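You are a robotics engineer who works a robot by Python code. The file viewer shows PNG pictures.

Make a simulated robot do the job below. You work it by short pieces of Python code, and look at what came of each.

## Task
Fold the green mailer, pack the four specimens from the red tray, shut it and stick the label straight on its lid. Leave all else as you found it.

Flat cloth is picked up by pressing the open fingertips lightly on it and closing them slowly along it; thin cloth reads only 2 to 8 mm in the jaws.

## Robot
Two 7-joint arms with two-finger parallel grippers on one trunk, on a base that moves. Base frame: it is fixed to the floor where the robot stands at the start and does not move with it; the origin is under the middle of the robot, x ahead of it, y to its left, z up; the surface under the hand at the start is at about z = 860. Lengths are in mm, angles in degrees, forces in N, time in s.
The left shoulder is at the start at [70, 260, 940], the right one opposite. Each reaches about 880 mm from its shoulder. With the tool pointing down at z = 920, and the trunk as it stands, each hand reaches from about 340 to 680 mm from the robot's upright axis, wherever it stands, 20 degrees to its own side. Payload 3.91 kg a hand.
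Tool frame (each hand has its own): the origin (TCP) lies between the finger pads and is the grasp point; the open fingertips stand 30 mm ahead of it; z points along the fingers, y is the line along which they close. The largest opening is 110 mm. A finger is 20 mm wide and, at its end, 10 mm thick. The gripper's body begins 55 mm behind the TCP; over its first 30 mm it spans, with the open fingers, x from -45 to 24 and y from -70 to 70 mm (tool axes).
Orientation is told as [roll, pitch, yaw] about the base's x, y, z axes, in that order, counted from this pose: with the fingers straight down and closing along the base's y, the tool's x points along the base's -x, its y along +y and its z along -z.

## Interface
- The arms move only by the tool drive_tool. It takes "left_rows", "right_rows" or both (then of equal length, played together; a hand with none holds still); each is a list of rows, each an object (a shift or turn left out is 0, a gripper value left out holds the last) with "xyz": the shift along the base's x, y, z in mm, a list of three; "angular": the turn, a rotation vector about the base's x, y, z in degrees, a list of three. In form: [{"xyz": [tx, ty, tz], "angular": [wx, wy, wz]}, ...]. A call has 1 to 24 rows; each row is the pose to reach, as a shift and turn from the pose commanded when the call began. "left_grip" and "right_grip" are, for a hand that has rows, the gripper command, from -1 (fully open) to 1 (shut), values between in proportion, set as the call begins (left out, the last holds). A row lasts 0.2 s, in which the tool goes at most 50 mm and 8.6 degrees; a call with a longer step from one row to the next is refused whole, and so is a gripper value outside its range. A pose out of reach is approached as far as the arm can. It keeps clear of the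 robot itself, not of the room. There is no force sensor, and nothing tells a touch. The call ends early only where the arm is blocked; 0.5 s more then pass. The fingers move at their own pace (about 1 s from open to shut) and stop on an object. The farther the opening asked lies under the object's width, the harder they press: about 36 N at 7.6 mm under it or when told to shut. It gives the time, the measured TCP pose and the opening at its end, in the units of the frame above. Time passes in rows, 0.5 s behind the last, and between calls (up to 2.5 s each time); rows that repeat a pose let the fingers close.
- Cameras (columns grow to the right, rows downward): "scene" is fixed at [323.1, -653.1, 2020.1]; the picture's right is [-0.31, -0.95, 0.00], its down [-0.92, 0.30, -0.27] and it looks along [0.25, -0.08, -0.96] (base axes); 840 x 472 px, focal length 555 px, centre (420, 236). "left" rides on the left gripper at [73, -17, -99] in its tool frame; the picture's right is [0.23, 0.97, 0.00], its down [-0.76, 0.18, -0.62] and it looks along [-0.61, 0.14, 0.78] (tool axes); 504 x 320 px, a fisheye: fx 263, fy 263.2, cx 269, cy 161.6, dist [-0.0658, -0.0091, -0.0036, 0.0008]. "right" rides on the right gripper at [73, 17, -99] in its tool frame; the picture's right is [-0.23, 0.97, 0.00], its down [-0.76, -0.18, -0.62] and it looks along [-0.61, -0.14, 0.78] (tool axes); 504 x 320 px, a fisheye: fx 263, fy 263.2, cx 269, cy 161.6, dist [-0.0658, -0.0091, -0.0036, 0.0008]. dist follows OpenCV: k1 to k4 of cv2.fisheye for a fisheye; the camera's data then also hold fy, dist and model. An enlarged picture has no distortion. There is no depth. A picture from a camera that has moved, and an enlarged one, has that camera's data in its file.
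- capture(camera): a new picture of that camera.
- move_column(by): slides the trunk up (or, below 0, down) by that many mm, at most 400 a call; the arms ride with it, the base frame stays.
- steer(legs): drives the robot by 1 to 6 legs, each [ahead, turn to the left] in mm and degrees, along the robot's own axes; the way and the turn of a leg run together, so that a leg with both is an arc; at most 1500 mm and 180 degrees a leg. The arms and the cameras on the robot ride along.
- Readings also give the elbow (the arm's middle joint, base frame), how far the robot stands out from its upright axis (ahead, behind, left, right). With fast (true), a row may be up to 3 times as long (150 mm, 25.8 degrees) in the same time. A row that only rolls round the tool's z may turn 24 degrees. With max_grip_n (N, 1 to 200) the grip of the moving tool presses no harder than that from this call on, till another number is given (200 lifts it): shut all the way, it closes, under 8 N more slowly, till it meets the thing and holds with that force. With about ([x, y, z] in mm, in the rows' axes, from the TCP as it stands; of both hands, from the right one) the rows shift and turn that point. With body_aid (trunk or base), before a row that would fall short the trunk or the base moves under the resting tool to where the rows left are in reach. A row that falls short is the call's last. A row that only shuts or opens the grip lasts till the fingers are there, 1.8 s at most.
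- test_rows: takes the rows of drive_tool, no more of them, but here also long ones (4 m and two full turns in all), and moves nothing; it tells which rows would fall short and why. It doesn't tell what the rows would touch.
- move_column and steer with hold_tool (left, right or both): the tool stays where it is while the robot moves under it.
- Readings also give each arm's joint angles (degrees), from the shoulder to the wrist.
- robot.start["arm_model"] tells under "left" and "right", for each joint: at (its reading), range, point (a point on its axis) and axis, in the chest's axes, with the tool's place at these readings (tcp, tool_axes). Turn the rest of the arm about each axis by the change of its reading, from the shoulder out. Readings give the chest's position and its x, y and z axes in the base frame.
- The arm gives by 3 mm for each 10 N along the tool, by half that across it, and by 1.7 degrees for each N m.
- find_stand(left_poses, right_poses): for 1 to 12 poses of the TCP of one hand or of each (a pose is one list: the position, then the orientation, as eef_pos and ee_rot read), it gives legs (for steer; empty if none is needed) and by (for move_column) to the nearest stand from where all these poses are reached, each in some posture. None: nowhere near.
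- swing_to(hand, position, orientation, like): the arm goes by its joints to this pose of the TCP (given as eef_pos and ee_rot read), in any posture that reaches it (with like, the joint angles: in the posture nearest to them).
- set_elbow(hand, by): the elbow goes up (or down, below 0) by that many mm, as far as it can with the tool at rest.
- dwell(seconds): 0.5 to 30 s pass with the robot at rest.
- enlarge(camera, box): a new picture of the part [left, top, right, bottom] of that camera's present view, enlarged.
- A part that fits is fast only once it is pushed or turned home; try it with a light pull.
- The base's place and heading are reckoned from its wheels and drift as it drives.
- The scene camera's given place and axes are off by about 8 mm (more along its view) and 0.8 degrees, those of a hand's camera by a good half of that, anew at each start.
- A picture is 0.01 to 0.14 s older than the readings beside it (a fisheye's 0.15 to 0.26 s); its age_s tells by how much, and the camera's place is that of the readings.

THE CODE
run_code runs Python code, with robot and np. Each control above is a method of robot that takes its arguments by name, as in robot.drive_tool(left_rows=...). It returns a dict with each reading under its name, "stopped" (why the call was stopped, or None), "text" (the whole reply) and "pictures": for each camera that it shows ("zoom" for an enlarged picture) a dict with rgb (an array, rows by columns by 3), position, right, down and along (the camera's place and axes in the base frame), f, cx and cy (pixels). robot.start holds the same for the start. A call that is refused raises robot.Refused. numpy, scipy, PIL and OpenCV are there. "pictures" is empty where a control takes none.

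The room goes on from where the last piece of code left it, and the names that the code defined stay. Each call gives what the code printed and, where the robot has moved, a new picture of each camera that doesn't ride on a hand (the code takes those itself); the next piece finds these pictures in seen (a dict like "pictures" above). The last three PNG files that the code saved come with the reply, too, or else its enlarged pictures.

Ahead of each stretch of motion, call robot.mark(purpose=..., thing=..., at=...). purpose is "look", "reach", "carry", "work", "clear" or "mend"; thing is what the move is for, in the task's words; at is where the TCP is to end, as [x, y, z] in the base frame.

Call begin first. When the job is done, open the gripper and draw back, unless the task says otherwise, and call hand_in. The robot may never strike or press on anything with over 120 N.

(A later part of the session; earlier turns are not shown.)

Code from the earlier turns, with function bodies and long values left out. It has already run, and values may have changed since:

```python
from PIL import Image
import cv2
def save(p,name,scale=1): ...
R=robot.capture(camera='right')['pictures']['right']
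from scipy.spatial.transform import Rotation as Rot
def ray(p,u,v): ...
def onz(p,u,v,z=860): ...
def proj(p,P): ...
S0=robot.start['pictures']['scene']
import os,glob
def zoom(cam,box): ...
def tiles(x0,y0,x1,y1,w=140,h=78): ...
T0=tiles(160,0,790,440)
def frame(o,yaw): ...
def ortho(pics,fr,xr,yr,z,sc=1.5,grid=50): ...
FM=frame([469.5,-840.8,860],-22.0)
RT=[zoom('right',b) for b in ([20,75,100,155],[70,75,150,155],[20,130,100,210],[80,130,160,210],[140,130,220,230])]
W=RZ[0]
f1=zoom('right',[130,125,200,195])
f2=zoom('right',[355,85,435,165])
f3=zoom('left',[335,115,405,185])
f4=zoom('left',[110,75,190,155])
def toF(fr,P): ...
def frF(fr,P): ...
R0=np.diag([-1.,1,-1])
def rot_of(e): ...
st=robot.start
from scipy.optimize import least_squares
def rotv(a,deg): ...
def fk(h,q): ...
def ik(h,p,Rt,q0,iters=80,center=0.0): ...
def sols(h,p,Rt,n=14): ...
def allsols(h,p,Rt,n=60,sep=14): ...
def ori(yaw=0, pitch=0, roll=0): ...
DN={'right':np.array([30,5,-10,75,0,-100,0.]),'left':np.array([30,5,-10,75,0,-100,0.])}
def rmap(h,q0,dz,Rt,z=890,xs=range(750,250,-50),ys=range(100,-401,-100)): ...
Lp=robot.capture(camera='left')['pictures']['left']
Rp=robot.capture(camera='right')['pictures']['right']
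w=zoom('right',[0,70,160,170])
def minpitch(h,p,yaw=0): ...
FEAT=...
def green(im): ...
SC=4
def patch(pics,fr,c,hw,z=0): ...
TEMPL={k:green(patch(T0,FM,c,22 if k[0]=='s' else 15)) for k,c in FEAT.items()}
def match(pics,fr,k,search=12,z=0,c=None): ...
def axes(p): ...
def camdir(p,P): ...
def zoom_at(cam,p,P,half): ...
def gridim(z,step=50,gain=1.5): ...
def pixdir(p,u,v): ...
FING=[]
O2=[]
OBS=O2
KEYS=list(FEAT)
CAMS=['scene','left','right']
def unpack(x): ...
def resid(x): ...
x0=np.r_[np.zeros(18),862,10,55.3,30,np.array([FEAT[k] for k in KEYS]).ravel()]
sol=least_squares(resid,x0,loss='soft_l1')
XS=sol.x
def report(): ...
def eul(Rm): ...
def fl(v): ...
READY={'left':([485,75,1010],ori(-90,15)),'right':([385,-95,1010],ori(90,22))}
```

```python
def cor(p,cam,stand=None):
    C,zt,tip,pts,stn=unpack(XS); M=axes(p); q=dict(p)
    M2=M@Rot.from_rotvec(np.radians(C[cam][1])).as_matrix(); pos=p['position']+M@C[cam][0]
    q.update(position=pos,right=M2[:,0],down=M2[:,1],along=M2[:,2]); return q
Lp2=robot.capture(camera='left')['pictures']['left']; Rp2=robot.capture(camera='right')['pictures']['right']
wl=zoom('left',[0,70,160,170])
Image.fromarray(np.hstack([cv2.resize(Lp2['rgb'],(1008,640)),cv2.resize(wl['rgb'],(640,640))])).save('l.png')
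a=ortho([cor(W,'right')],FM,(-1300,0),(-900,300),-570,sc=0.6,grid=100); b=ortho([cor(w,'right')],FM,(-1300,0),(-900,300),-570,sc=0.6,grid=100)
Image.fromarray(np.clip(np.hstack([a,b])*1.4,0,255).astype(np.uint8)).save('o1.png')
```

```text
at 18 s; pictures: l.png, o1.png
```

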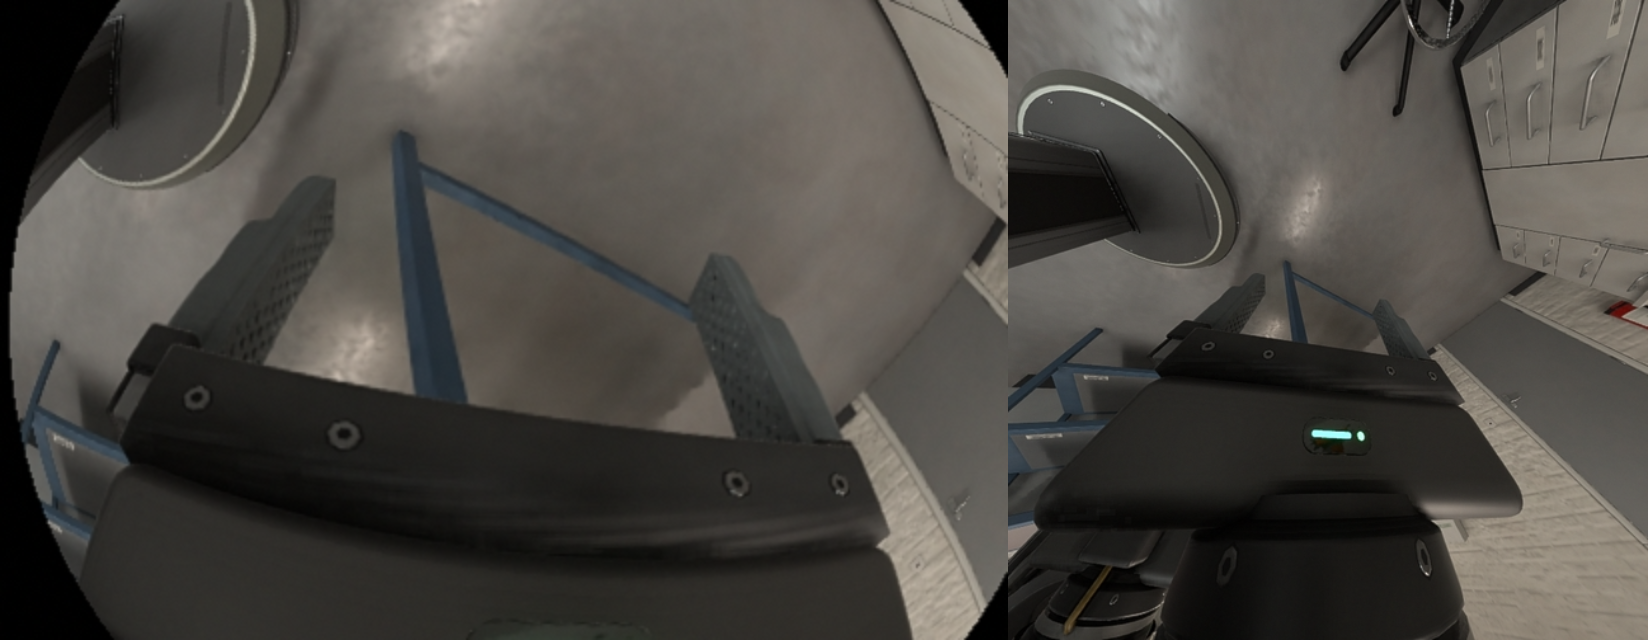

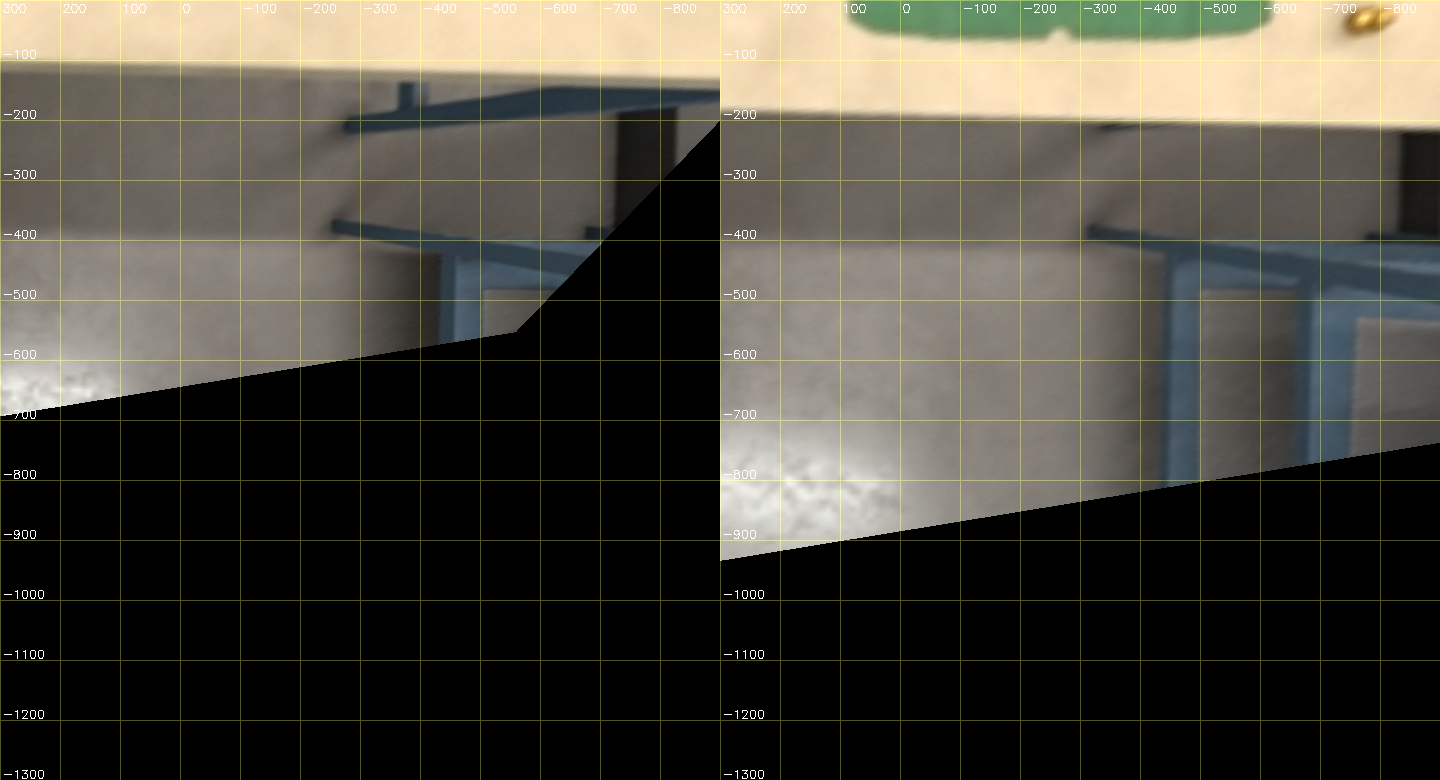

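```python
wr=zoom('right',[0,70,160,170])
a=ortho([cor(wl,'left')],FM,(-2200,0),(-800,1500),-860,sc=0.35,grid=200); b=ortho([cor(wr,'right')],FM,(-2200,0),(-800,1500),-860,sc=0.35,grid=200)
Image.fromarray(np.clip(np.hstack([a,b])*1.4,0,255).astype(np.uint8)).save('o1.png')
save(wr,'w.png',1.5)
```

```text
at 18 s; pictures: o1.png, w.png
```

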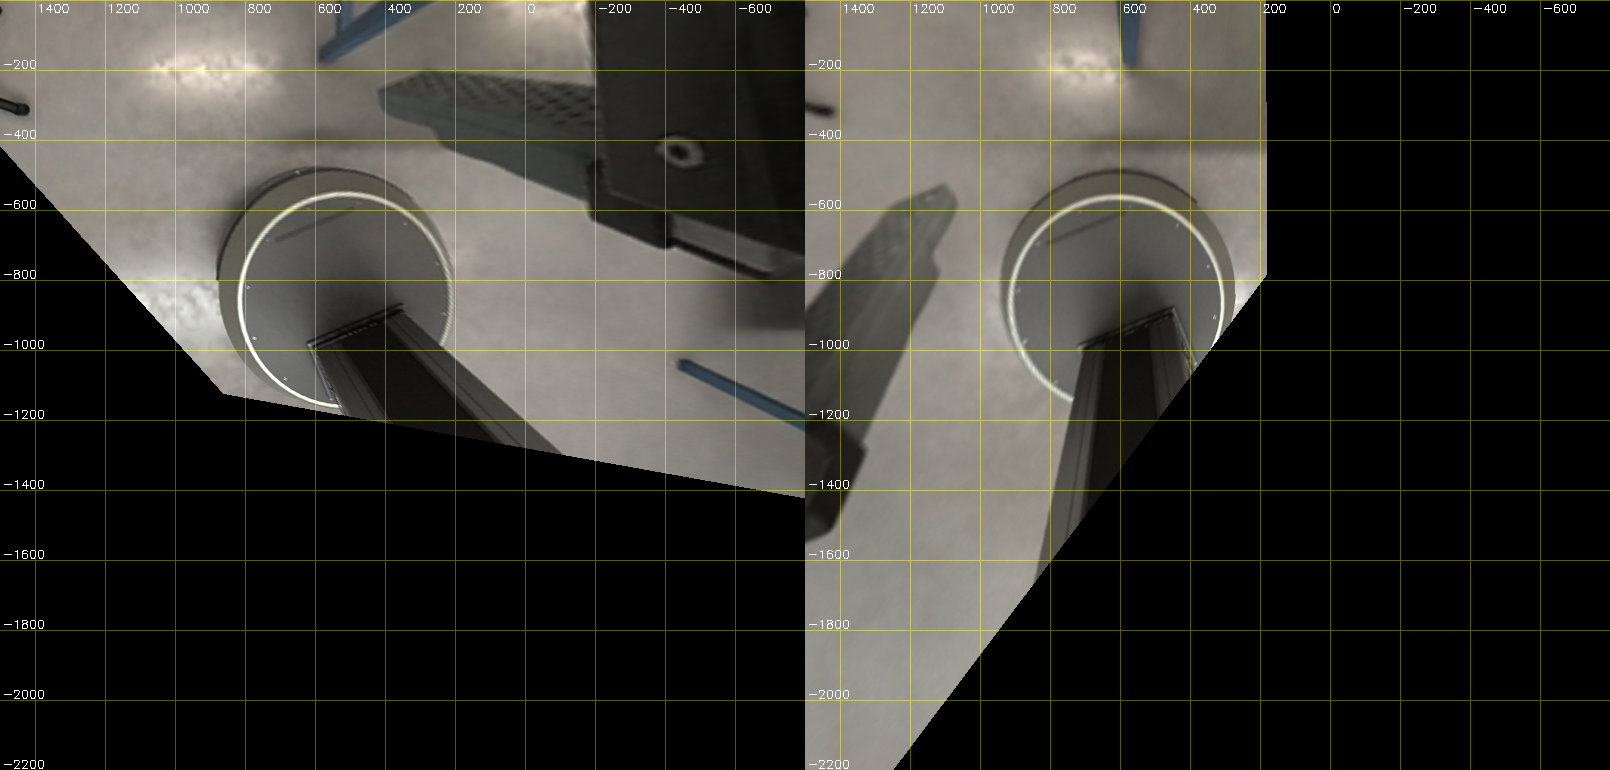

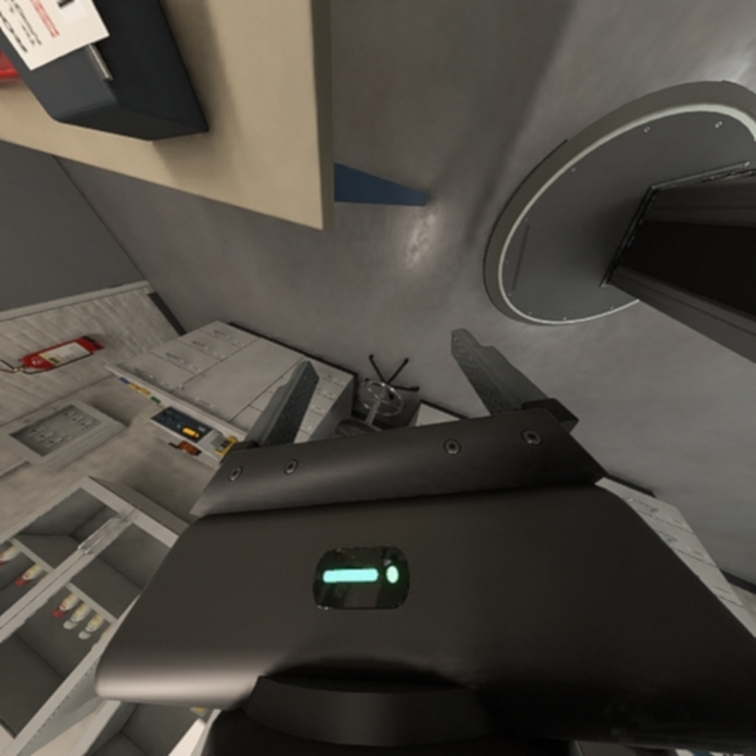

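```python
DISP_SIDE=[wr,zoom('right',[20,0,160,110])]
from scipy.optimize import brentq
p0=toF(FM,[0,0,860])[:2]; rr=250; G=np.array([-490,35.])
def f(a):
    s=G+[-rr*np.sin(a),rr*(1-np.cos(a))]; d=s-p0; return np.arctan2(d[1],d[0])+a
a=brentq(f,1.0,2.0); s=G+[-rr*np.sin(a),rr*(1-np.cos(a))]
legs=[[0,float(-22-np.degrees(a))],[float(np.linalg.norm(s-p0)),0],[float(rr*a),float(np.degrees(a))]]; print(legs)
robot.mark(purpose='reach',thing='green mailer',at=fl(frF(FM,[-5,110,150])))
r=robot.steer(legs=legs); last=r; print(r['text'], frF(FM,[*G,0]))
```

```text
[[0, -110.17491747072893], [326.82626194783916, 0], [384.73565688462264, 88.17491747072893]]
time: 28.2
left_eef_pos: [521.3, -740.0, 1010.6]
left_ee_rot: [14.9, 0.0, -111.7]
left_width: 110.0
left_joint angles: [17.2, -0.3, -33.7, 105.6, 3.3, -107.7, -59.6]
left_elbow: [323.1, -483.8, 1067.4]
right_eef_pos: [365.6, -861.8, 1010.0]
right_ee_rot: [-22.1, 0.1, 68.4]
right_width: 110.1
right_joint angles: [11.3, 14.9, -50.8, 125.4, 2.8, -107.2, -40.3]
right_elbow: [71.1, -1001.4, 1055.9]
trunk travel left (down, up): [-930.0, 10.0]
robot x, y, heading: [42.9, -633.6, -21.8]
stands out: [555.0, 284.0, 326.0, 412.0]
chest position: [42.1, -632.7, 1418.5]
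chest axes: [[0.9305, -0.3664, 0.0007], [0.3664, 0.9305, 0.0006], [-0.0009, -0.0003, 1.0]]
cut short: leg 3 [  28.29114203 -624.79133432  860.        ]
at 28 s; pictures: scene, 128_zoom.png
```

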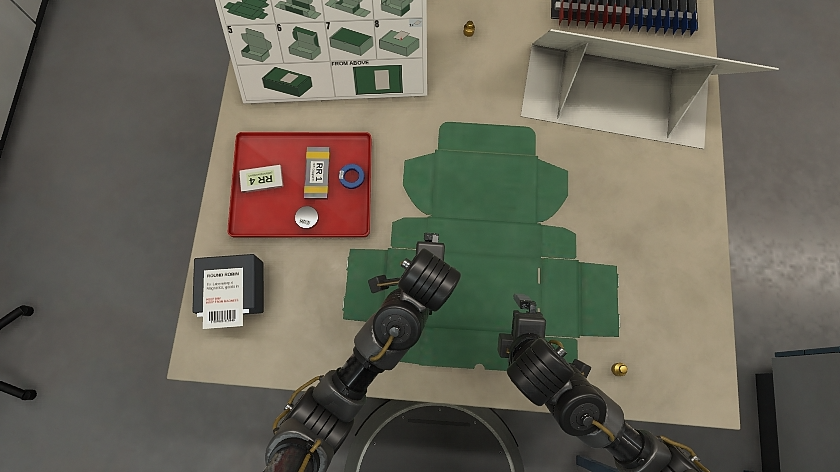

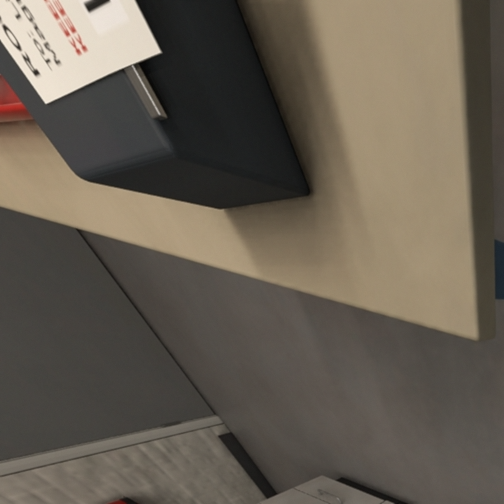

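```python
print(r['stopped'], {k:v for k,v in r.items() if k not in('text','pictures') and not k.startswith(('left','right'))})
C,zt,tip,pts,stn=unpack(XS); PT=dict(zip(KEYS,pts))
def caps(): return {c:robot.capture(camera=c)['pictures'][c] for c in ('left','right')}
cp=caps()
Image.fromarray(np.hstack([cv2.resize(cp[c]['rgb'],(882,560)) for c in cp])).save('l.png')
wl=zoom('left',[0,70,160,170]); wr=zoom('right',[0,70,160,170])
a=ortho([cor(wl,'left'),cor(cp['left'],'left')],FM,(-300,400),(-350,350),zt-860,sc=1.3); b=ortho([cor(wr,'right'),cor(cp['right'],'right')],FM,(-300,400),(-350,350),zt-860,sc=1.3)
Image.fromarray(np.hstack([a,b])).save('o1.png')
```

```text
None {'stopped': None, 'time': 28.2, 'trunk travel left (down, up)': [-930.0, 10.0], 'robot x, y, heading': [42.9, -633.6, -21.8], 'stands out': [555.0, 284.0, 326.0, 412.0], 'chest position': [42.1, -632.7, 1418.5], 'chest axes': [[0.9305, -0.3664, 0.0007], [0.3664, 0.9305, 0.0006], [-0.0009, -0.0003, 1.0]], 'cut short': 'leg 3'}
at 28 s; pictures: l.png, o1.png
```

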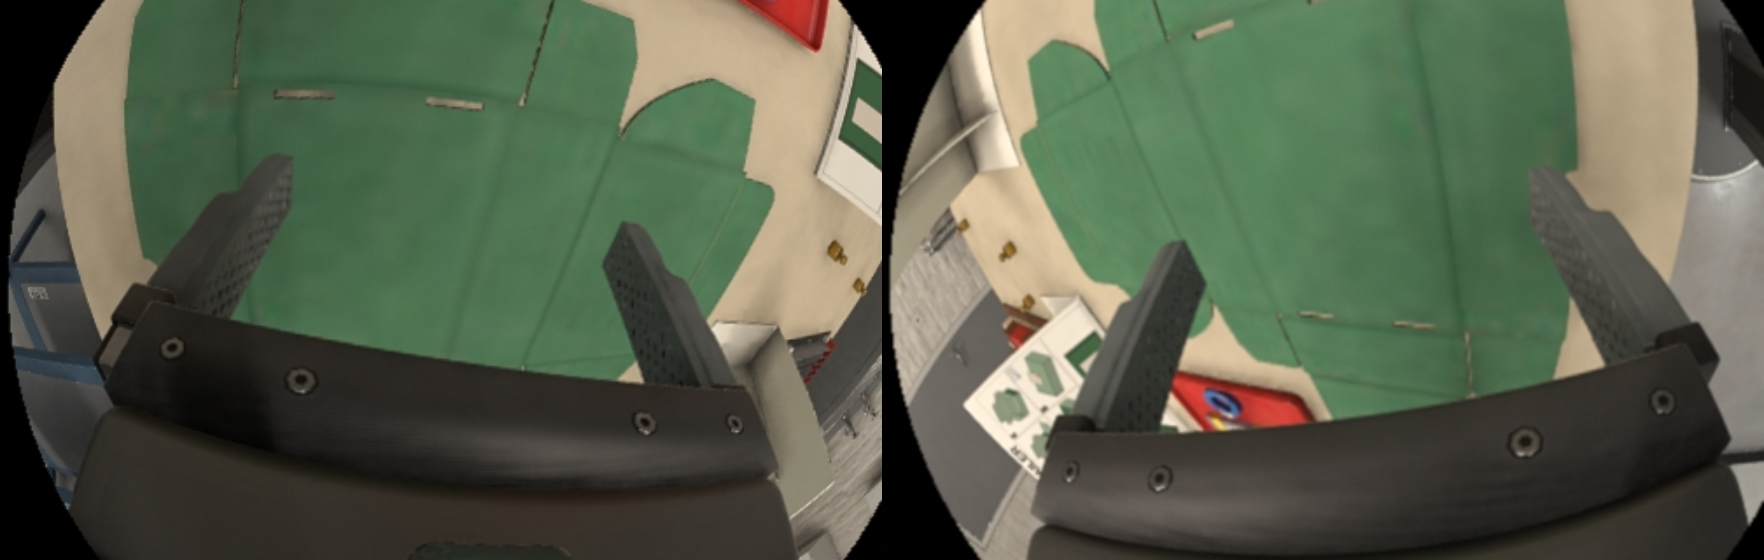

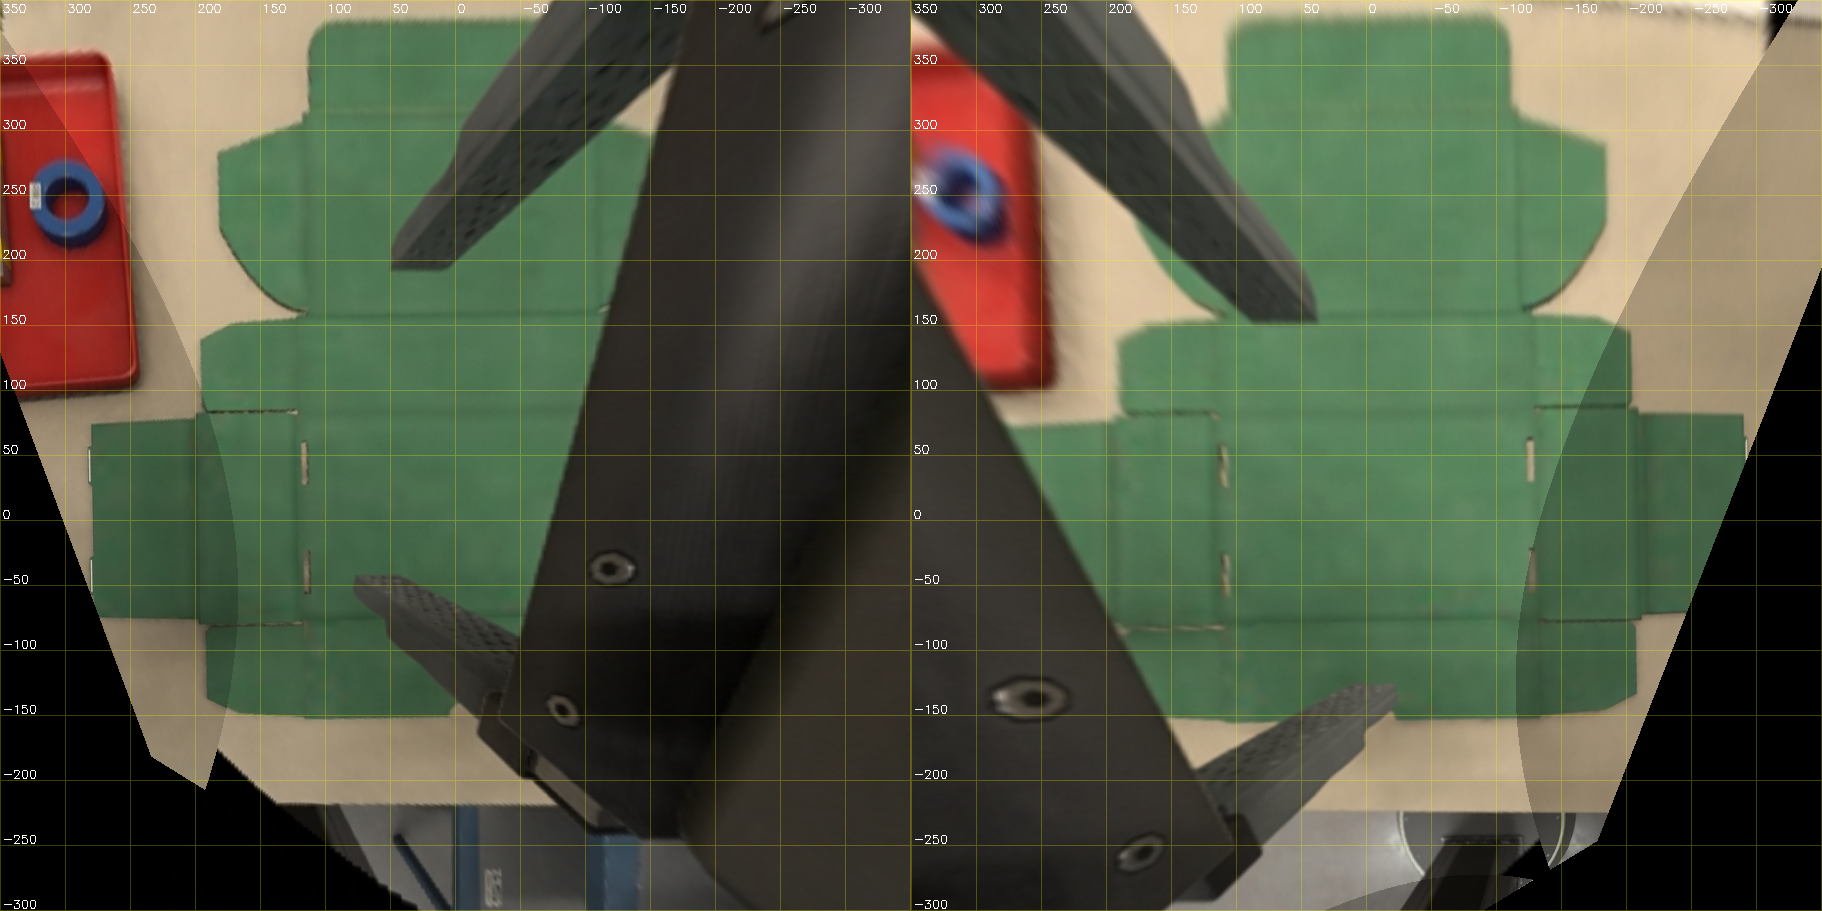

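```python
def world2odo(P,s):
    C,zt,tip,pts,stn=unpack(XS)
    return rotv([0,0,1],stn[s][2])@(np.asarray(P,float)-FM[0])+FM[0]+[stn[s][0],stn[s][1],0]
def match2(pics,fr,k,c,z,search):
    t=TEMPL[k]; hw=t.shape[0]/SC/2
    im=patch(pics,fr,c,hw+search,z); g=green(im)
    res=cv2.matchTemplate(g,t,cv2.TM_SQDIFF); mn,_,(j,i),_=cv2.minMaxLoc(res)
    if not(0<i<res.shape[0]-1 and 0<j<res.shape[1]-1): return None,0
    sc=np.corrcoef(g[i:i+t.shape[0],j:j+t.shape[1]].ravel(),t.ravel())[0,1]
    di=0.5*(res[i-1,j]-res[i+1,j])/(res[i-1,j]-2*res[i,j]+res[i+1,j]); dj=0.5*(res[i,j-1]-res[i,j+1])/(res[i,j-1]-2*res[i,j]+res[i,j+1])
    return np.array([c[0]+search-(i+di)/SC,c[1]+search-(j+dj)/SC,z]),sc
def observe(s,keys=None,search=6,cams=('left','right')):
    C,zt,tip,pts,stn=unpack(XS); new=[]
    fr=frame(FM[0]+[stn[s][0],stn[s][1],0],-22+stn[s][2])
    for cam in cams:
        p=robot.capture(camera=cam)['pictures'][cam]; pc=cor(p,cam); msg=cam+': '
        for k in keys or KEYS:
            c=pts[KEYS.index(k)]; P=frF(fr,[*c,zt-860]); dist=np.linalg.norm(P-pc['position'])
            u,v=proj(pc,P)
            if not (8<u<496 and 4<v<250): continue
            z=zoom_at(cam,pc,P,int(np.clip(263*36/dist,20,70)))
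            if z is None: continue
            zc=cor(z,cam); Q,sc=match2([zc],fr,k,c,zt-860,search)
            if Q is None or not sc>0.9: continue
            d=(frF(fr,Q)-zc['position'])@axes(zc); new.append((cam,s,p['position'],axes(p),k,d/np.linalg.norm(d))); msg+=f'{k}{(Q[:2]-c).round(1)} '
        print(msg)
    return new
XS=np.r_[XS,rotv([0,0,1],-22)[:2,:2]@[8,7],-0.8]
new=observe(1); OBS+=new
sol=least_squares(resid,XS,loss='soft_l1'); XS=sol.x; report()
def clean():
    for f in glob.glob('*_zoom.png'): pass
Image.fromarray(np.zeros((8,8,3),np.uint8)).save('n.png')
```

```text
left: s1[-1.9  1.3] s2[-1.2 -1.5] ebl[-4.8  3.6] gl[-3.2  5.3] 
right: s1[-3.7 -3.5] s3[ 3.8 -2.8] ebl[-5.7 -0.6] gr[4.  0.8] 
scene [-2.7 -3.   9.8] [-0.36  0.86  0.17] [5.26 5.69 2.33 0.27 0.26 0.11]
left [2.  1.  3.1] [0.28 0.54 0.33] [0.21 0.41 1.02 0.08 0.06 0.07]
right [-0.5 -5.2  9.5] [-0.15  0.34 -0.03] [0.23 0.35 0.94 0.05 0.07 0.08]
z 861.1652001208261 0.7586214319371003 tip [ 9.48 54.38 29.97] stn [[0.   0.   0.  ]
 [9.66 2.51 0.93]] rms 0.410076818590415
{'s1': (39.4, 107.2), 's2': (-45.2, 107.2), 's3': (39.0, -131.3), 's4': (-46.4, -130.8), 'notch': (-155.9, -11.7), 'il_b': (72.1, 272.5), 'il_f': (-78.1, 272.6), 'ir_b': (70.6, -296.7), 'ir_f': (-78.6, -296.5), 'efl': (-145.9, 180.7), 'efr': (-146.2, -204.1), 'ebl': (138.9, 179.6), 'ebr': (137.9, -204.7), 'dl': (281.1, 169.7), 'dr': (280.8, -194.9), 'tl': (374.8, 90.0), 'tr': (374.8, -115.3), 'gl': (157.5, 112.3), 'gr': (157.0, -136.0), 'jl': (-84.5, 190.2), 'jr': (-85.6, -214.4), 'kl': (78.7, 190.0), 'kr': (77.4, -214.3)}
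at 28 s; pictures: n.png
```

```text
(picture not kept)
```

```python
OBS=[o for o in OBS if o[1]==0]
new=observe(1,search=5); OBS+=new
sol=least_squares(resid,XS,loss='soft_l1'); XS=sol.x; report()
def boxframe(s):
    C,zt,tip,pts,stn=unpack(XS); P=dict(zip(KEYS,pts))
    c=np.mean([P[k]-FEAT[k] for k in KEYS],0)
    A=np.array([FEAT[k] for k in KEYS]); Bp=pts
    Ac=A-A.mean(0); Bc=Bp-Bp.mean(0); ang=np.arctan2((Ac[:,0]*Bc[:,1]-Ac[:,1]*Bc[:,0]).sum(),(Ac*Bc).sum())
    cen=np.mean([P[k] for k in('s1','s2','s3','s4')],0)
    yaw=-22+np.degrees(ang)
    return frame(world2odo(frF(FM,[*cen,zt-860]),s),yaw+stn[s][2]), frame(frF(FM,[*cen,zt-860]),yaw)
FB,FW=boxframe(1); print(FB,FW)
T0c=[cor(p,'scene') for p in T0]
Image.fromarray(ortho(T0c,FW,(-170,400),(-10,310),0,sc=3,grid=10)).save('o2.png')
```

```text
left: s1[0.2 0.1] s2[ 0.7 -0. ] ebl[-0.5  0.1] dl[-1.7  0.7] tl[-2.7  1.6] gl[-0.5  0.5] 
right: s1[-0.5 -0.1] s2[-0.9 -0.6] s3[-0.3 -0.2] il_b[-0.6 -1.3] ebl[-0.   0.6] dr[1.5 0.1] tl[3.1 1.8] tr[3.  0.6] gr[ 0. -0.] kl[-0.6  0. ] 
scene [-2.4 -1.2 10.9] [-0.29  0.83  0.2 ] [4.86 4.76 2.21 0.23 0.24 0.11]
left [1.9 0.9 3.3] [0.25 0.55 0.37] [0.2  0.4  1.   0.08 0.06 0.08]
right [-0.5 -5.2  9.9] [-0.14  0.36  0.02] [0.22 0.34 0.9  0.05 0.07 0.08]
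z 860.8817618228128 0.7011682664454173 tip [ 9.46 54.26 29.99] stn [[0.   0.   0.  ]
 [9.79 1.81 1.05]] rms 0.4475038563838295
{'s1': (39.1, 107.6), 's2': (-45.5, 107.7), 's3': (38.5, -130.7), 's4': (-46.8, -130.1), 'notch': (-156.1, -11.0), 'il_b': (71.9, 272.7), 'il_f': (-78.2, 272.9), 'ir_b': (70.1, -295.9), 'ir_f': (-79.0, -295.5), 'efl': (-146.0, 181.1), 'efr': (-146.5, -203.2), 'ebl': (138.7, 180.0), 'ebr': (137.4, -204.0), 'dl': (280.7, 170.0), 'dr': (280.2, -194.4), 'tl': (374.4, 90.3), 'tr': (374.3, -114.9), 'gl': (157.2, 112.6), 'gr': (156.4, -135.4), 'jl': (-84.6, 190.5), 'jr': (-86.0, -213.6), 'kl': (78.4, 190.3), 'kr': (76.8, -213.6)}
(array([ 471.80546401, -848.33296955,  860.88176182]), array([[ 0.93198778,  0.36248969,  0.        ],
       [-0.36248969,  0.93198778,  0.        ],
       [ 0.        ,  0.        ,  1.        ]])) (array([ 461.84605867, -850.00110349,  860.88176182]), array([[ 0.92519741,  0.37948617,  0.        ],
       [-0.37948617,  0.92519741,  0.        ],
       [ 0.        ,  0.        ,  1.        ]]))
at 28 s; pictures: o2.png
```

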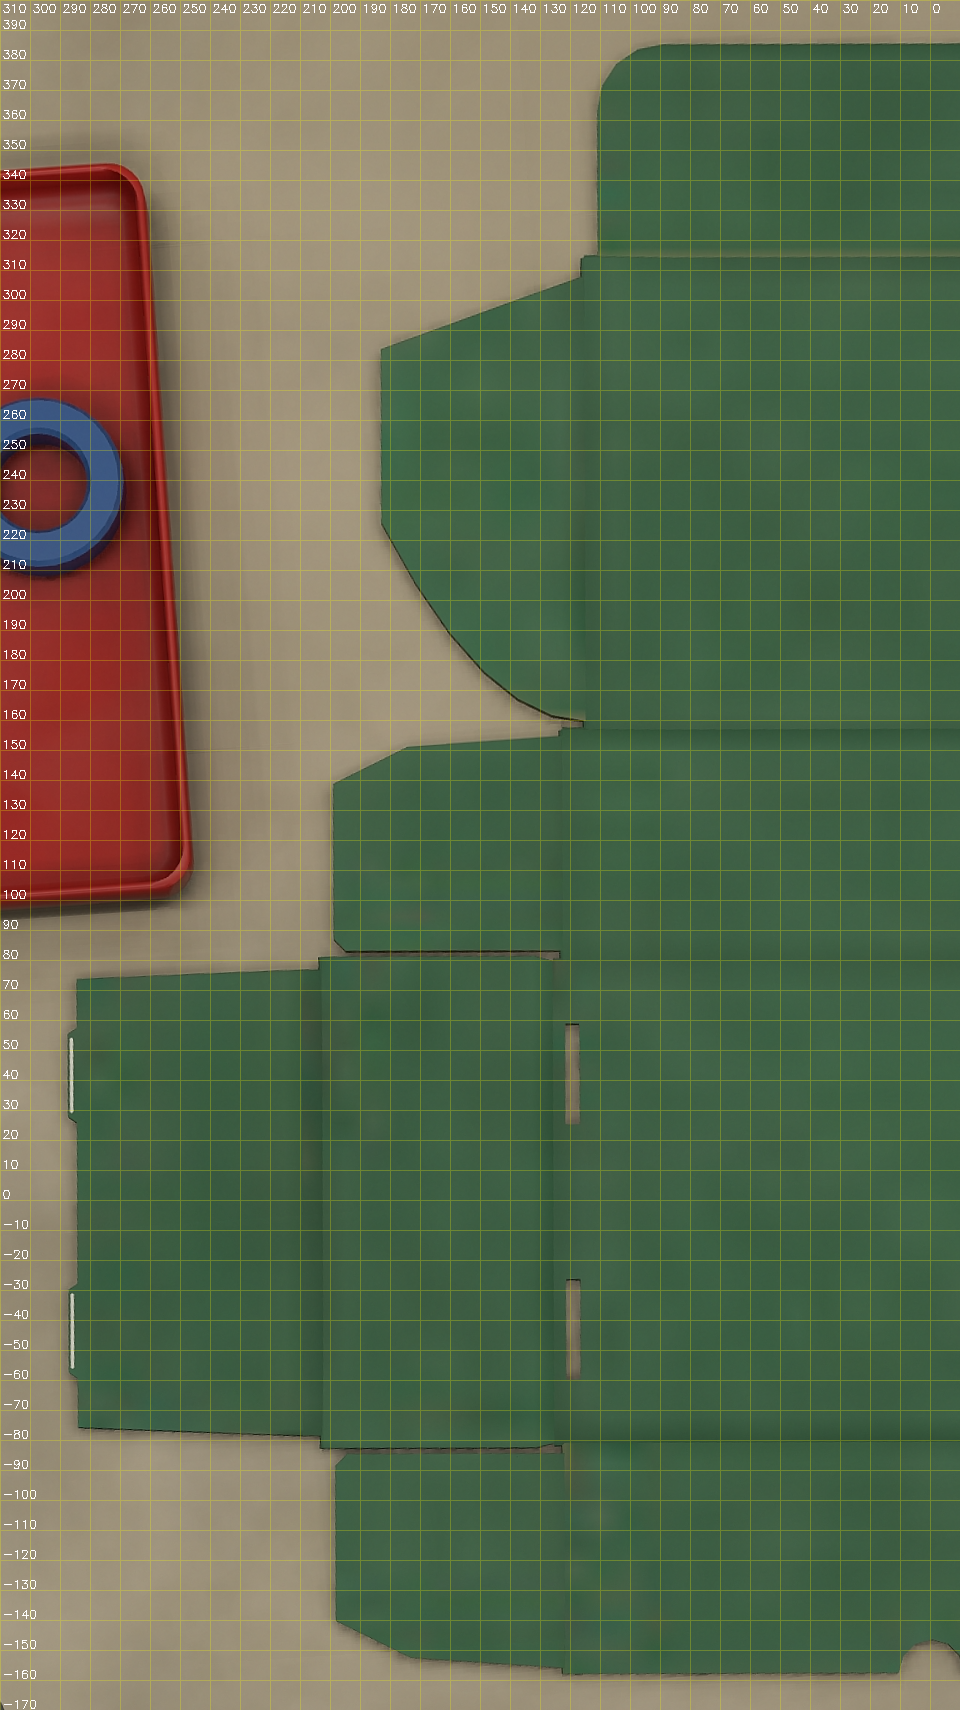

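```python
from scipy.spatial.transform import Slerp
Rb=rotv([0,0,1],-21.55); ob=np.array([42.2,-632.5,0])
CMD={h:(ob+Rb@np.array(READY[h][0],float),Rb@READY[h][1]) for h in READY}
def tipB(h,meas=False):
    p,Rm=(np.array(last[h+'_eef_pos']),rot_of(last[h+'_ee_rot'])) if meas else CMD[h]
    return toF(FB,p+30*Rm[:,2]),FB[1].T@Rm
def gv(w): return float(np.clip(1-2*w/110,-1,1))
def densify(h,wps,step,astep):
    # wps: list of (tip position in box frame, R in box frame[, step]); returns TCP poses in the base frame
    p0,Rr=tipB(h); out=[]
    for w in wps:
        p1=np.array(w[0],float); R1=Rr if w[1] is None else w[1]; s=w[2] if len(w)>2 else step
        rv=Rot.from_matrix(R1@Rr.T).as_rotvec(); ang=np.degrees(np.linalg.norm(rv))
        d=max(np.linalg.norm(p1-p0),np.linalg.norm((p1-30*R1[:,2])-(p0-30*Rr[:,2])))
        n=max(1,int(np.ceil(max(d/s,ang/astep)-1e-6)))
        for i in range(1,n+1):
            Ri=FB[1]@Rot.from_rotvec(rv*i/n).as_matrix()@Rr; out.append((frF(FB,p0+(p1-p0)*i/n)-30*Ri[:,2],Ri))
        p0,Rr=p1,R1
    return out
def torows(h,ps):
    p0,Rr=CMD[h]
    return [{'xyz':[float(v) for v in p-p0],'angular':[float(v) for v in np.degrees(Rot.from_matrix(Rm@Rr.T).as_rotvec())]} for p,Rm in ps]
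def status():
    for h in ('left','right'):
        c,Rc=tipB(h); m,Rm=tipB(h,True)
        print(h,'tip cmd',c.round(1),'meas-cmd',(m-c).round(1),'rot',np.degrees(Rot.from_matrix(Rm@Rc.T).as_rotvec()).round(1),'w',last[h+'_width'],'q',np.round(last[h+'_joint angles']).astype(int))
def plan(left,right,step,astep):
    P={h:densify(h,w,step,astep) for h,w in (('left',left),('right',right)) if w}
    n=max(len(v) for v in P.values())
    return {h:v+[v[-1]]*(n-len(v)) for h,v in P.items()},n
def test(left=None,right=None,step=40,astep=8):
    P,n=plan(left,right,step,astep); idx=np.unique(np.linspace(0,n-1,min(n,24)).round().astype(int))
    t=robot.test_rows(**{h+'_rows':torows(h,[P[h][i] for i in idx]) for h in P}); print(n,'rows;',t['text']); return t
def go(left=None,right=None,lw=None,rw=None,step=40,astep=8,force=None,quiet=False):
    global last
    P,n=plan(left,right,step,astep)
    for a in range(0,n,24):
        kw={h+'_rows':torows(h,P[h][a:a+24]) for h in P}
        if a==0:
            if lw is not None: kw['left_grip']=gv(lw)
            if rw is not None: kw['right_grip']=gv(rw)
            if force: kw['max_grip_n']=force
        last=robot.drive_tool(**kw)
        for h in P: CMD[h]=P[h][a:a+24][-1]
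        extra=[l for l in last['text'].split('\n') if not l.startswith(('time','left_','right_','trunk','robot x','stands','chest'))]
        if last['stopped'] or extra:
            print('!!',last['stopped'],extra)
            if last['stopped']: status(); return False
    if not quiet: status()
    return True
def mark(purpose,thing,tip,Rm=None):
    Rm=ori(0) if Rm is None else Rm
    robot.mark(purpose=purpose,thing=thing,at=fl(frF(FB,np.array(tip,float)-30*Rm[:,2])))
status()
Lw=[([32,90,60],ori(-90,4)),([32,90,12],ori(-90))]
Rw=[([-112,-35,60],ori(90,6)),([-112,-35,12],ori(90))]
test(Lw,Rw)
test(None,Rw+[([-100,-35,40],None),([-70,-35,65],None),([10,-35,55],None)])
```

```text
left tip cmd [ 14.5 117.9 120.1] meas-cmd [0.1 1.  0.6] rot [ 0.   0.1 -0.1] w 110.0 q [  17    0  -34  106    3 -108  -60]
right tip cmd [-82.9 -51.6 121.3] meas-cmd [0.1 0.5 0. ] rot [-0.1 -0.1 -0. ] w 110.1 q [  11   15  -51  125    3 -107  -40]
5 rows; left hand would fall short: row 3, 4, 5 (row 3: the arm would meet the robot's body; short by 11.0 mm and 1.0 degrees; another posture of the arm reaches the last pose; with body_aid the robot looks for a place from which the rows are in reach)
10 rows; every row is in reach
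at 28 s; pictures: scene
```

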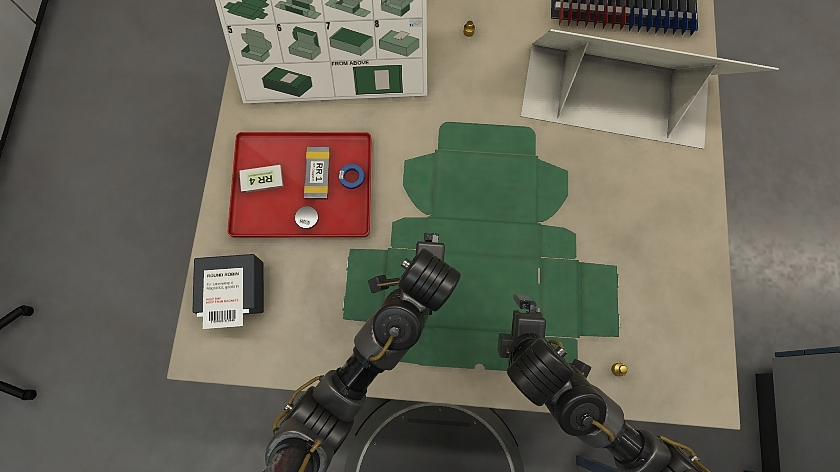

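```python
print(toF(FB,last['chest position']))
for X,Y in ((32,90),(32,110),(32,130),(32,160),(0,110),(-30,110)):
    print(X,Y,end=' '); test([([X,Y,60],ori(-90,4)),([X,Y,-5],ori(-90))])
for Yr in (-35,-60,-90):
    print('both',Yr,end=' '); test([([32,110,60],ori(-90,4)),([32,110,-5],ori(-90))],[([-112,Yr,60],ori(90,6)),([-112,Yr,0],ori(90)),([-70,Yr,65],None),([10,Yr,55],None)])
```

```text
[-478.64497011   45.20349484  557.61823818]
32 90 4 rows; left hand would fall short: row 3, 4 (row 3: the arm would meet the robot's body; short by 10.0 mm and 1.0 degrees; another posture of the arm reaches the last pose; with body_aid the robot looks for a place from which the rows are in reach)
32 110 4 rows; every row is in reach
32 130 4 rows; every row is in reach
32 160 4 rows; every row is in reach
0 110 4 rows; every row is in reach
-30 110 4 rows; every row is in reach
both -35 10 rows; every row is in reach
both -60 10 rows; every row is in reach
both -90 10 rows; every row is in reach
at 28 s; pictures: scene
```

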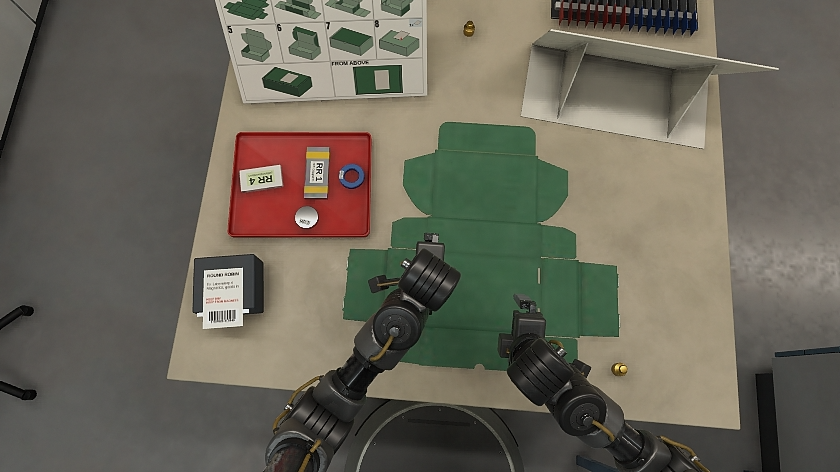

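```python
for Y in (90,60,30,0):
    print(Y,end=' '); test([([32,110,60],ori(-90,4)),([32,Y,10],ori(-90),15)],[([-112,-250,60],ori(90,6))])
for Y in (-20,0,20,50):
    print('right alone',Y,end=' '); test([([32,250,60],ori(-90,4))],[([-112,-40,60],ori(90,6)),([-112,Y,0],ori(90),15),([10,Y,55],None)])
```

```text
90 6 rows; left hand would fall short: row 6 (row 6: the arm would meet the robot's body; short by 13.0 mm and 1.0 degrees; another posture of the arm reaches the last pose; with body_aid the robot looks for a place from which the rows are in reach)
60 7 rows; left hand would fall short: row 5, 6, 7 (row 5: the arm would meet the robot's body; short by 8.0 mm and 0.0 degrees; another posture of the arm reaches the last pose; with body_aid the robot looks for a place from which the rows are in reach)
30 9 rows; left hand would fall short: row 6, 7, 8, 9 (row 6: the arm would meet the robot's body; short by 13.0 mm and 1.0 degrees; another posture of the arm reaches the last pose; with body_aid the robot looks for a place from which the rows are in reach)
0 11 rows; left hand would fall short: row 6, 7, 8, 9, 10, 11 (row 6: the arm would meet the robot's body; short by 13.0 mm and 0.0 degrees; another posture of the arm reaches the last pose; with body_aid the robot looks for a place from which the rows are in reach)
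right alone -20 12 rows; every row is in reach
right alone 0 12 rows; every row is in reach
right alone 20 13 rows; every row is in reach
right alone 50 15 rows; right hand would fall short: row 13, 15 (row 13: the arm would meet the robot's body; short by 23.0 mm and 0.0 degrees; the last pose is in reach with the trunk moved by -50.0 mm; with body_aid the robot looks for a place from which the rows are in reach)
at 28 s; pictures: scene
```

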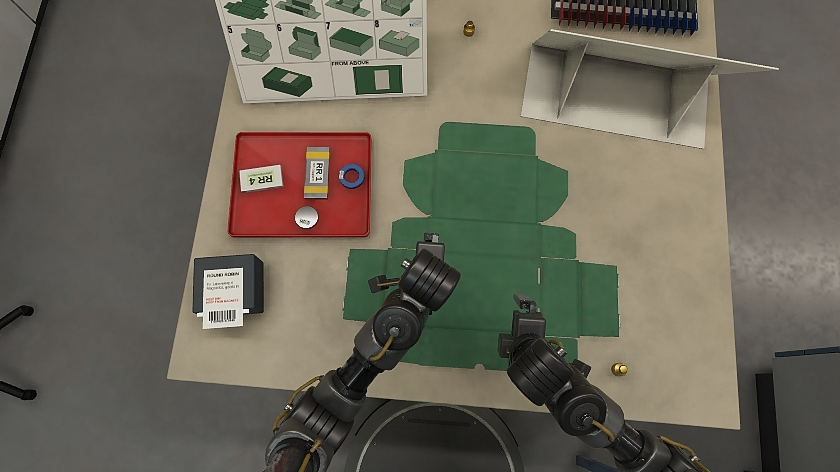

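```python
Lw=[([32,108,60],ori(-90,4),30),([32,108,12],ori(-90),25),([32,108,-4],None,6)]
Rw=[([-110,-28,60],ori(90,6),30),([-110,-28,8],ori(90),20)]
mark('reach','green mailer, front wall',[-110,-28,8])
go(Lw,Rw)
cp=caps(); Image.fromarray(np.hstack([cv2.resize(cp[c]['rgb'],(882,560)) for c in cp])).save('l.png')
new=observe(1,search=5)
```

```text
!! None ["left hand out of reach, approached as far as the arm can: row 7 (row 7: the arm would meet the robot's body; short by 5.0 mm and 0.0 degrees)", "left joints allow a turn about the tool's z of: [0.0, -20.0]", "right joints allow a turn about the tool's z of: [20.0, -130.0]"]
left tip cmd [ 32. 108.  -4.] meas-cmd [1.3 1.1 9.3] rot [-0.1  0.1 -0.2] w 110.0 q [ 20  -9 -23  75   2 -97 -68]
right tip cmd [-110.  -28.    8.] meas-cmd [ 1.2  0.6 -1.1] rot [ 0.   0.3 -0. ] w 110.1 q [   3    0  -36  102    9 -104  -63]
left: s1[2.2 0.1] ebl[ 1.  -0.8] gl[0.9 0.1] 
right: s4[-3.5  0.5] notch[-0.6 -1.9]
at 30 s; pictures: scene, l.png
```

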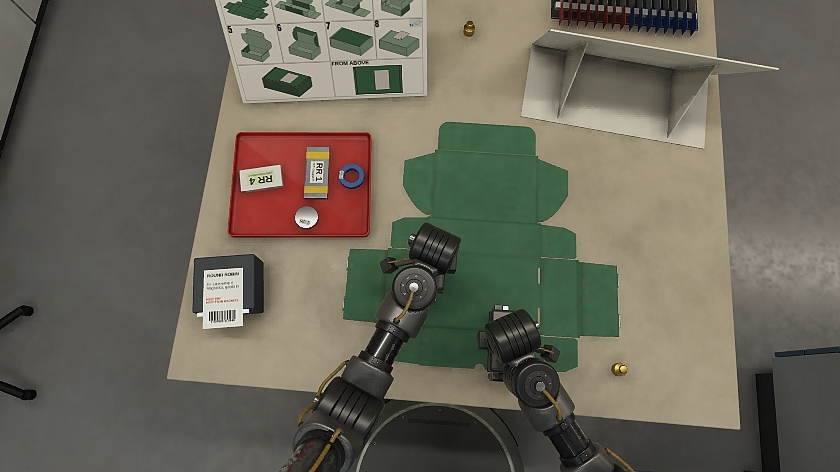

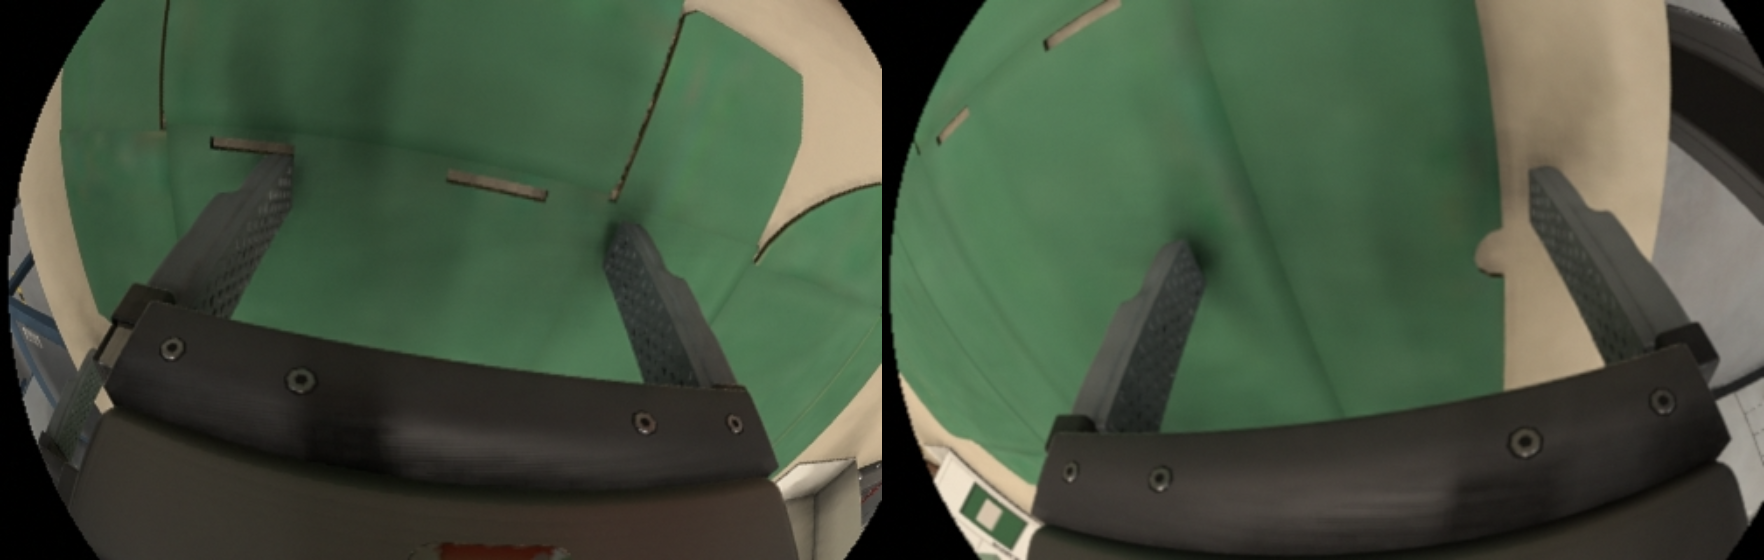

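```python
def resync(h): CMD[h]=(np.array(last[h+'_eef_pos'],float),rot_of(last[h+'_ee_rot']))
resync('left')
def swivel(h):
    q=np.array(last[h+'_joint angles'],float); P,Rm,pts,axs=fk(h,q); z0=pts[3][2]
    for i in range(40):
        _,_,pts,axs=fk(h,q); J=np.vstack([np.cross(axs,P-pts).T,axs.T*200]); n=np.linalg.svd(J)[2][-1]
        n*=np.sign(n[1]); q=ik(h,P,Rm,q+n*4,10)[0]
        if i%4==3: print(q.round(),(fk(h,q)[2][3]-[0,0,z0]).round())
swivel('left'); print(); swivel('right')
```

```text
[ 21.  -9. -26.  74.  15. -97. -77.] [227. 190.   1.]
[ 21.  -9. -26.  74.  15. -97. -77.] [227. 190.   1.]
[ 21.  -9. -26.  74.  15. -97. -77.] [227. 190.   1.]
[ 21.  -9. -26.  74.  15. -97. -77.] [227. 190.   1.]
[ 21.  -9. -26.  74.  15. -97. -77.] [227. 189.   1.]
[ 21.  -9. -26.  74.  15. -97. -77.] [227. 190.   1.]
[ 21.  -9. -26.  74.  15. -97. -77.] [227. 190.   1.]
[ 21.  -9. -26.  74.  15. -97. -77.] [227. 190.   1.]
[ 21.  -9. -26.  74.  15. -97. -77.] [227. 190.   1.]
[ 21.  -9. -26.  74.  15. -97. -77.] [227. 189.   1.]

[   6.    2.  -42.  101.   22. -105.  -70.] [ 129. -255.    1.]
[   8.    4.  -48.  100.   35. -106.  -76.] [ 144. -264.    4.]
[  11.    5.  -54.   99.   48. -107.  -83.] [ 162. -270.    8.]
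[  15.    6.  -61.   98.   60. -109.  -89.] [ 181. -275.   14.]
[  19.    7.  -68.   96.   72. -111.  -95.] [ 203. -279.   21.]
[  23.    8.  -75.   93.   84. -115. -100.] [ 228. -280.   32.]
[  25.    8.  -77.   93.   87. -116. -101.] [ 234. -280.   35.]
[  25.    8.  -77.   93.   87. -116. -101.] [ 234. -280.   35.]
[  25.    8.  -77.   93.   87. -116. -101.] [ 234. -280.   35.]
[  25.    8.  -77.   93.   87. -116. -101.] [ 234. -280.   35.]
at 30 s; pictures: none, as the robot has not moved
```

```python
OBS+=new
sol=least_squares(resid,XS,loss='soft_l1'); XS=sol.x; report()
FB2,FW=boxframe(1); print(toF(FB,FB2[0]),np.degrees(np.arctan2(FB2[1][1,0],FB2[1][0,0])))
Lw=[([32,104,3],ori(-90,0,-6),6),([32,104,-4],None,4)]
t=test(Lw)
if 'every row' in t['text']:
    mark('work','green mailer, hold the floor',[32,104,-4],ori(-90,0,-6)); go(Lw)
```

```text
scene [ 0.8 -1.6  9.5] [-0.3   0.69  0.26] [4.74 4.75 2.   0.23 0.23 0.1 ]
left [1.9 0.8 3.2] [0.21 0.52 0.4 ] [0.19 0.39 0.82 0.08 0.06 0.07]
right [-0.5 -5.2  9.7] [-0.14  0.34  0.05] [0.21 0.33 0.78 0.05 0.06 0.07]
z 860.8909781299035 0.5973201729927813 tip [ 9.48 54.32 30.  ] stn [[0.   0.   0.  ]
 [9.9  2.04 1.  ]] rms 0.6547670980322442
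{'s1': (39.2, 107.3), 's2': (-45.6, 107.4), 's3': (38.3, -131.1), 's4': (-47.3, -130.5), 'notch': (-156.5, -11.5), 'il_b': (72.0, 272.6), 'il_f': (-78.3, 272.9), 'ir_b': (69.6, -296.2), 'ir_f': (-79.4, -295.8), 'efl': (-146.2, 181.0), 'efr': (-146.9, -203.6), 'ebl': (138.8, 179.6), 'ebr': (137.1, -204.4), 'dl': (280.9, 169.7), 'dr': (279.9, -194.9), 'tl': (374.5, 89.9), 'tr': (374.1, -115.4), 'gl': (157.3, 112.4), 'gr': (156.2, -135.9), 'jl': (-84.8, 190.4), 'jr': (-86.3, -214.0), 'kl': (78.5, 190.1), 'kr': (76.5, -214.0)}
[-0.19141524 -0.06168566  0.00921631] -21.341503362304195
3 rows; left hand would fall short: row 1, 2, 3 (row 1: the arm would meet the robot's body; short by 3.0 mm and 6.0 degrees; another posture of the arm reaches the last pose; with body_aid the robot looks for a place from which the rows are in reach)
at 30 s; pictures: scene
```

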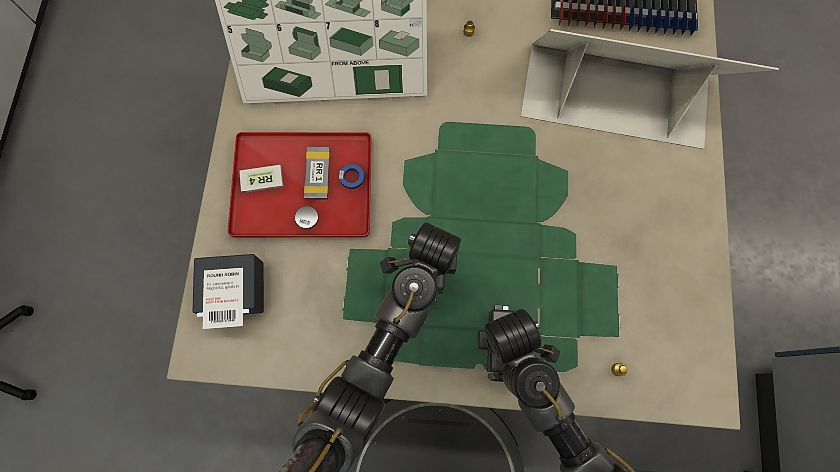

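```python
for Y,ro in ((108,3),(108,6),(100,8),(112,0),(118,0),(135,0)):
    print(Y,ro,end=' '); test([([32,Y,4],ori(-90,0,ro),6),([32,Y,-5],None,4)])
```

```text
108 3 4 rows; every row is in reach
108 6 4 rows; every row is in reach
100 8 6 rows; every row is in reach
112 0 4 rows; every row is in reach
118 0 5 rows; every row is in reach
135 0 8 rows; every row is in reach
at 30 s; pictures: scene
```

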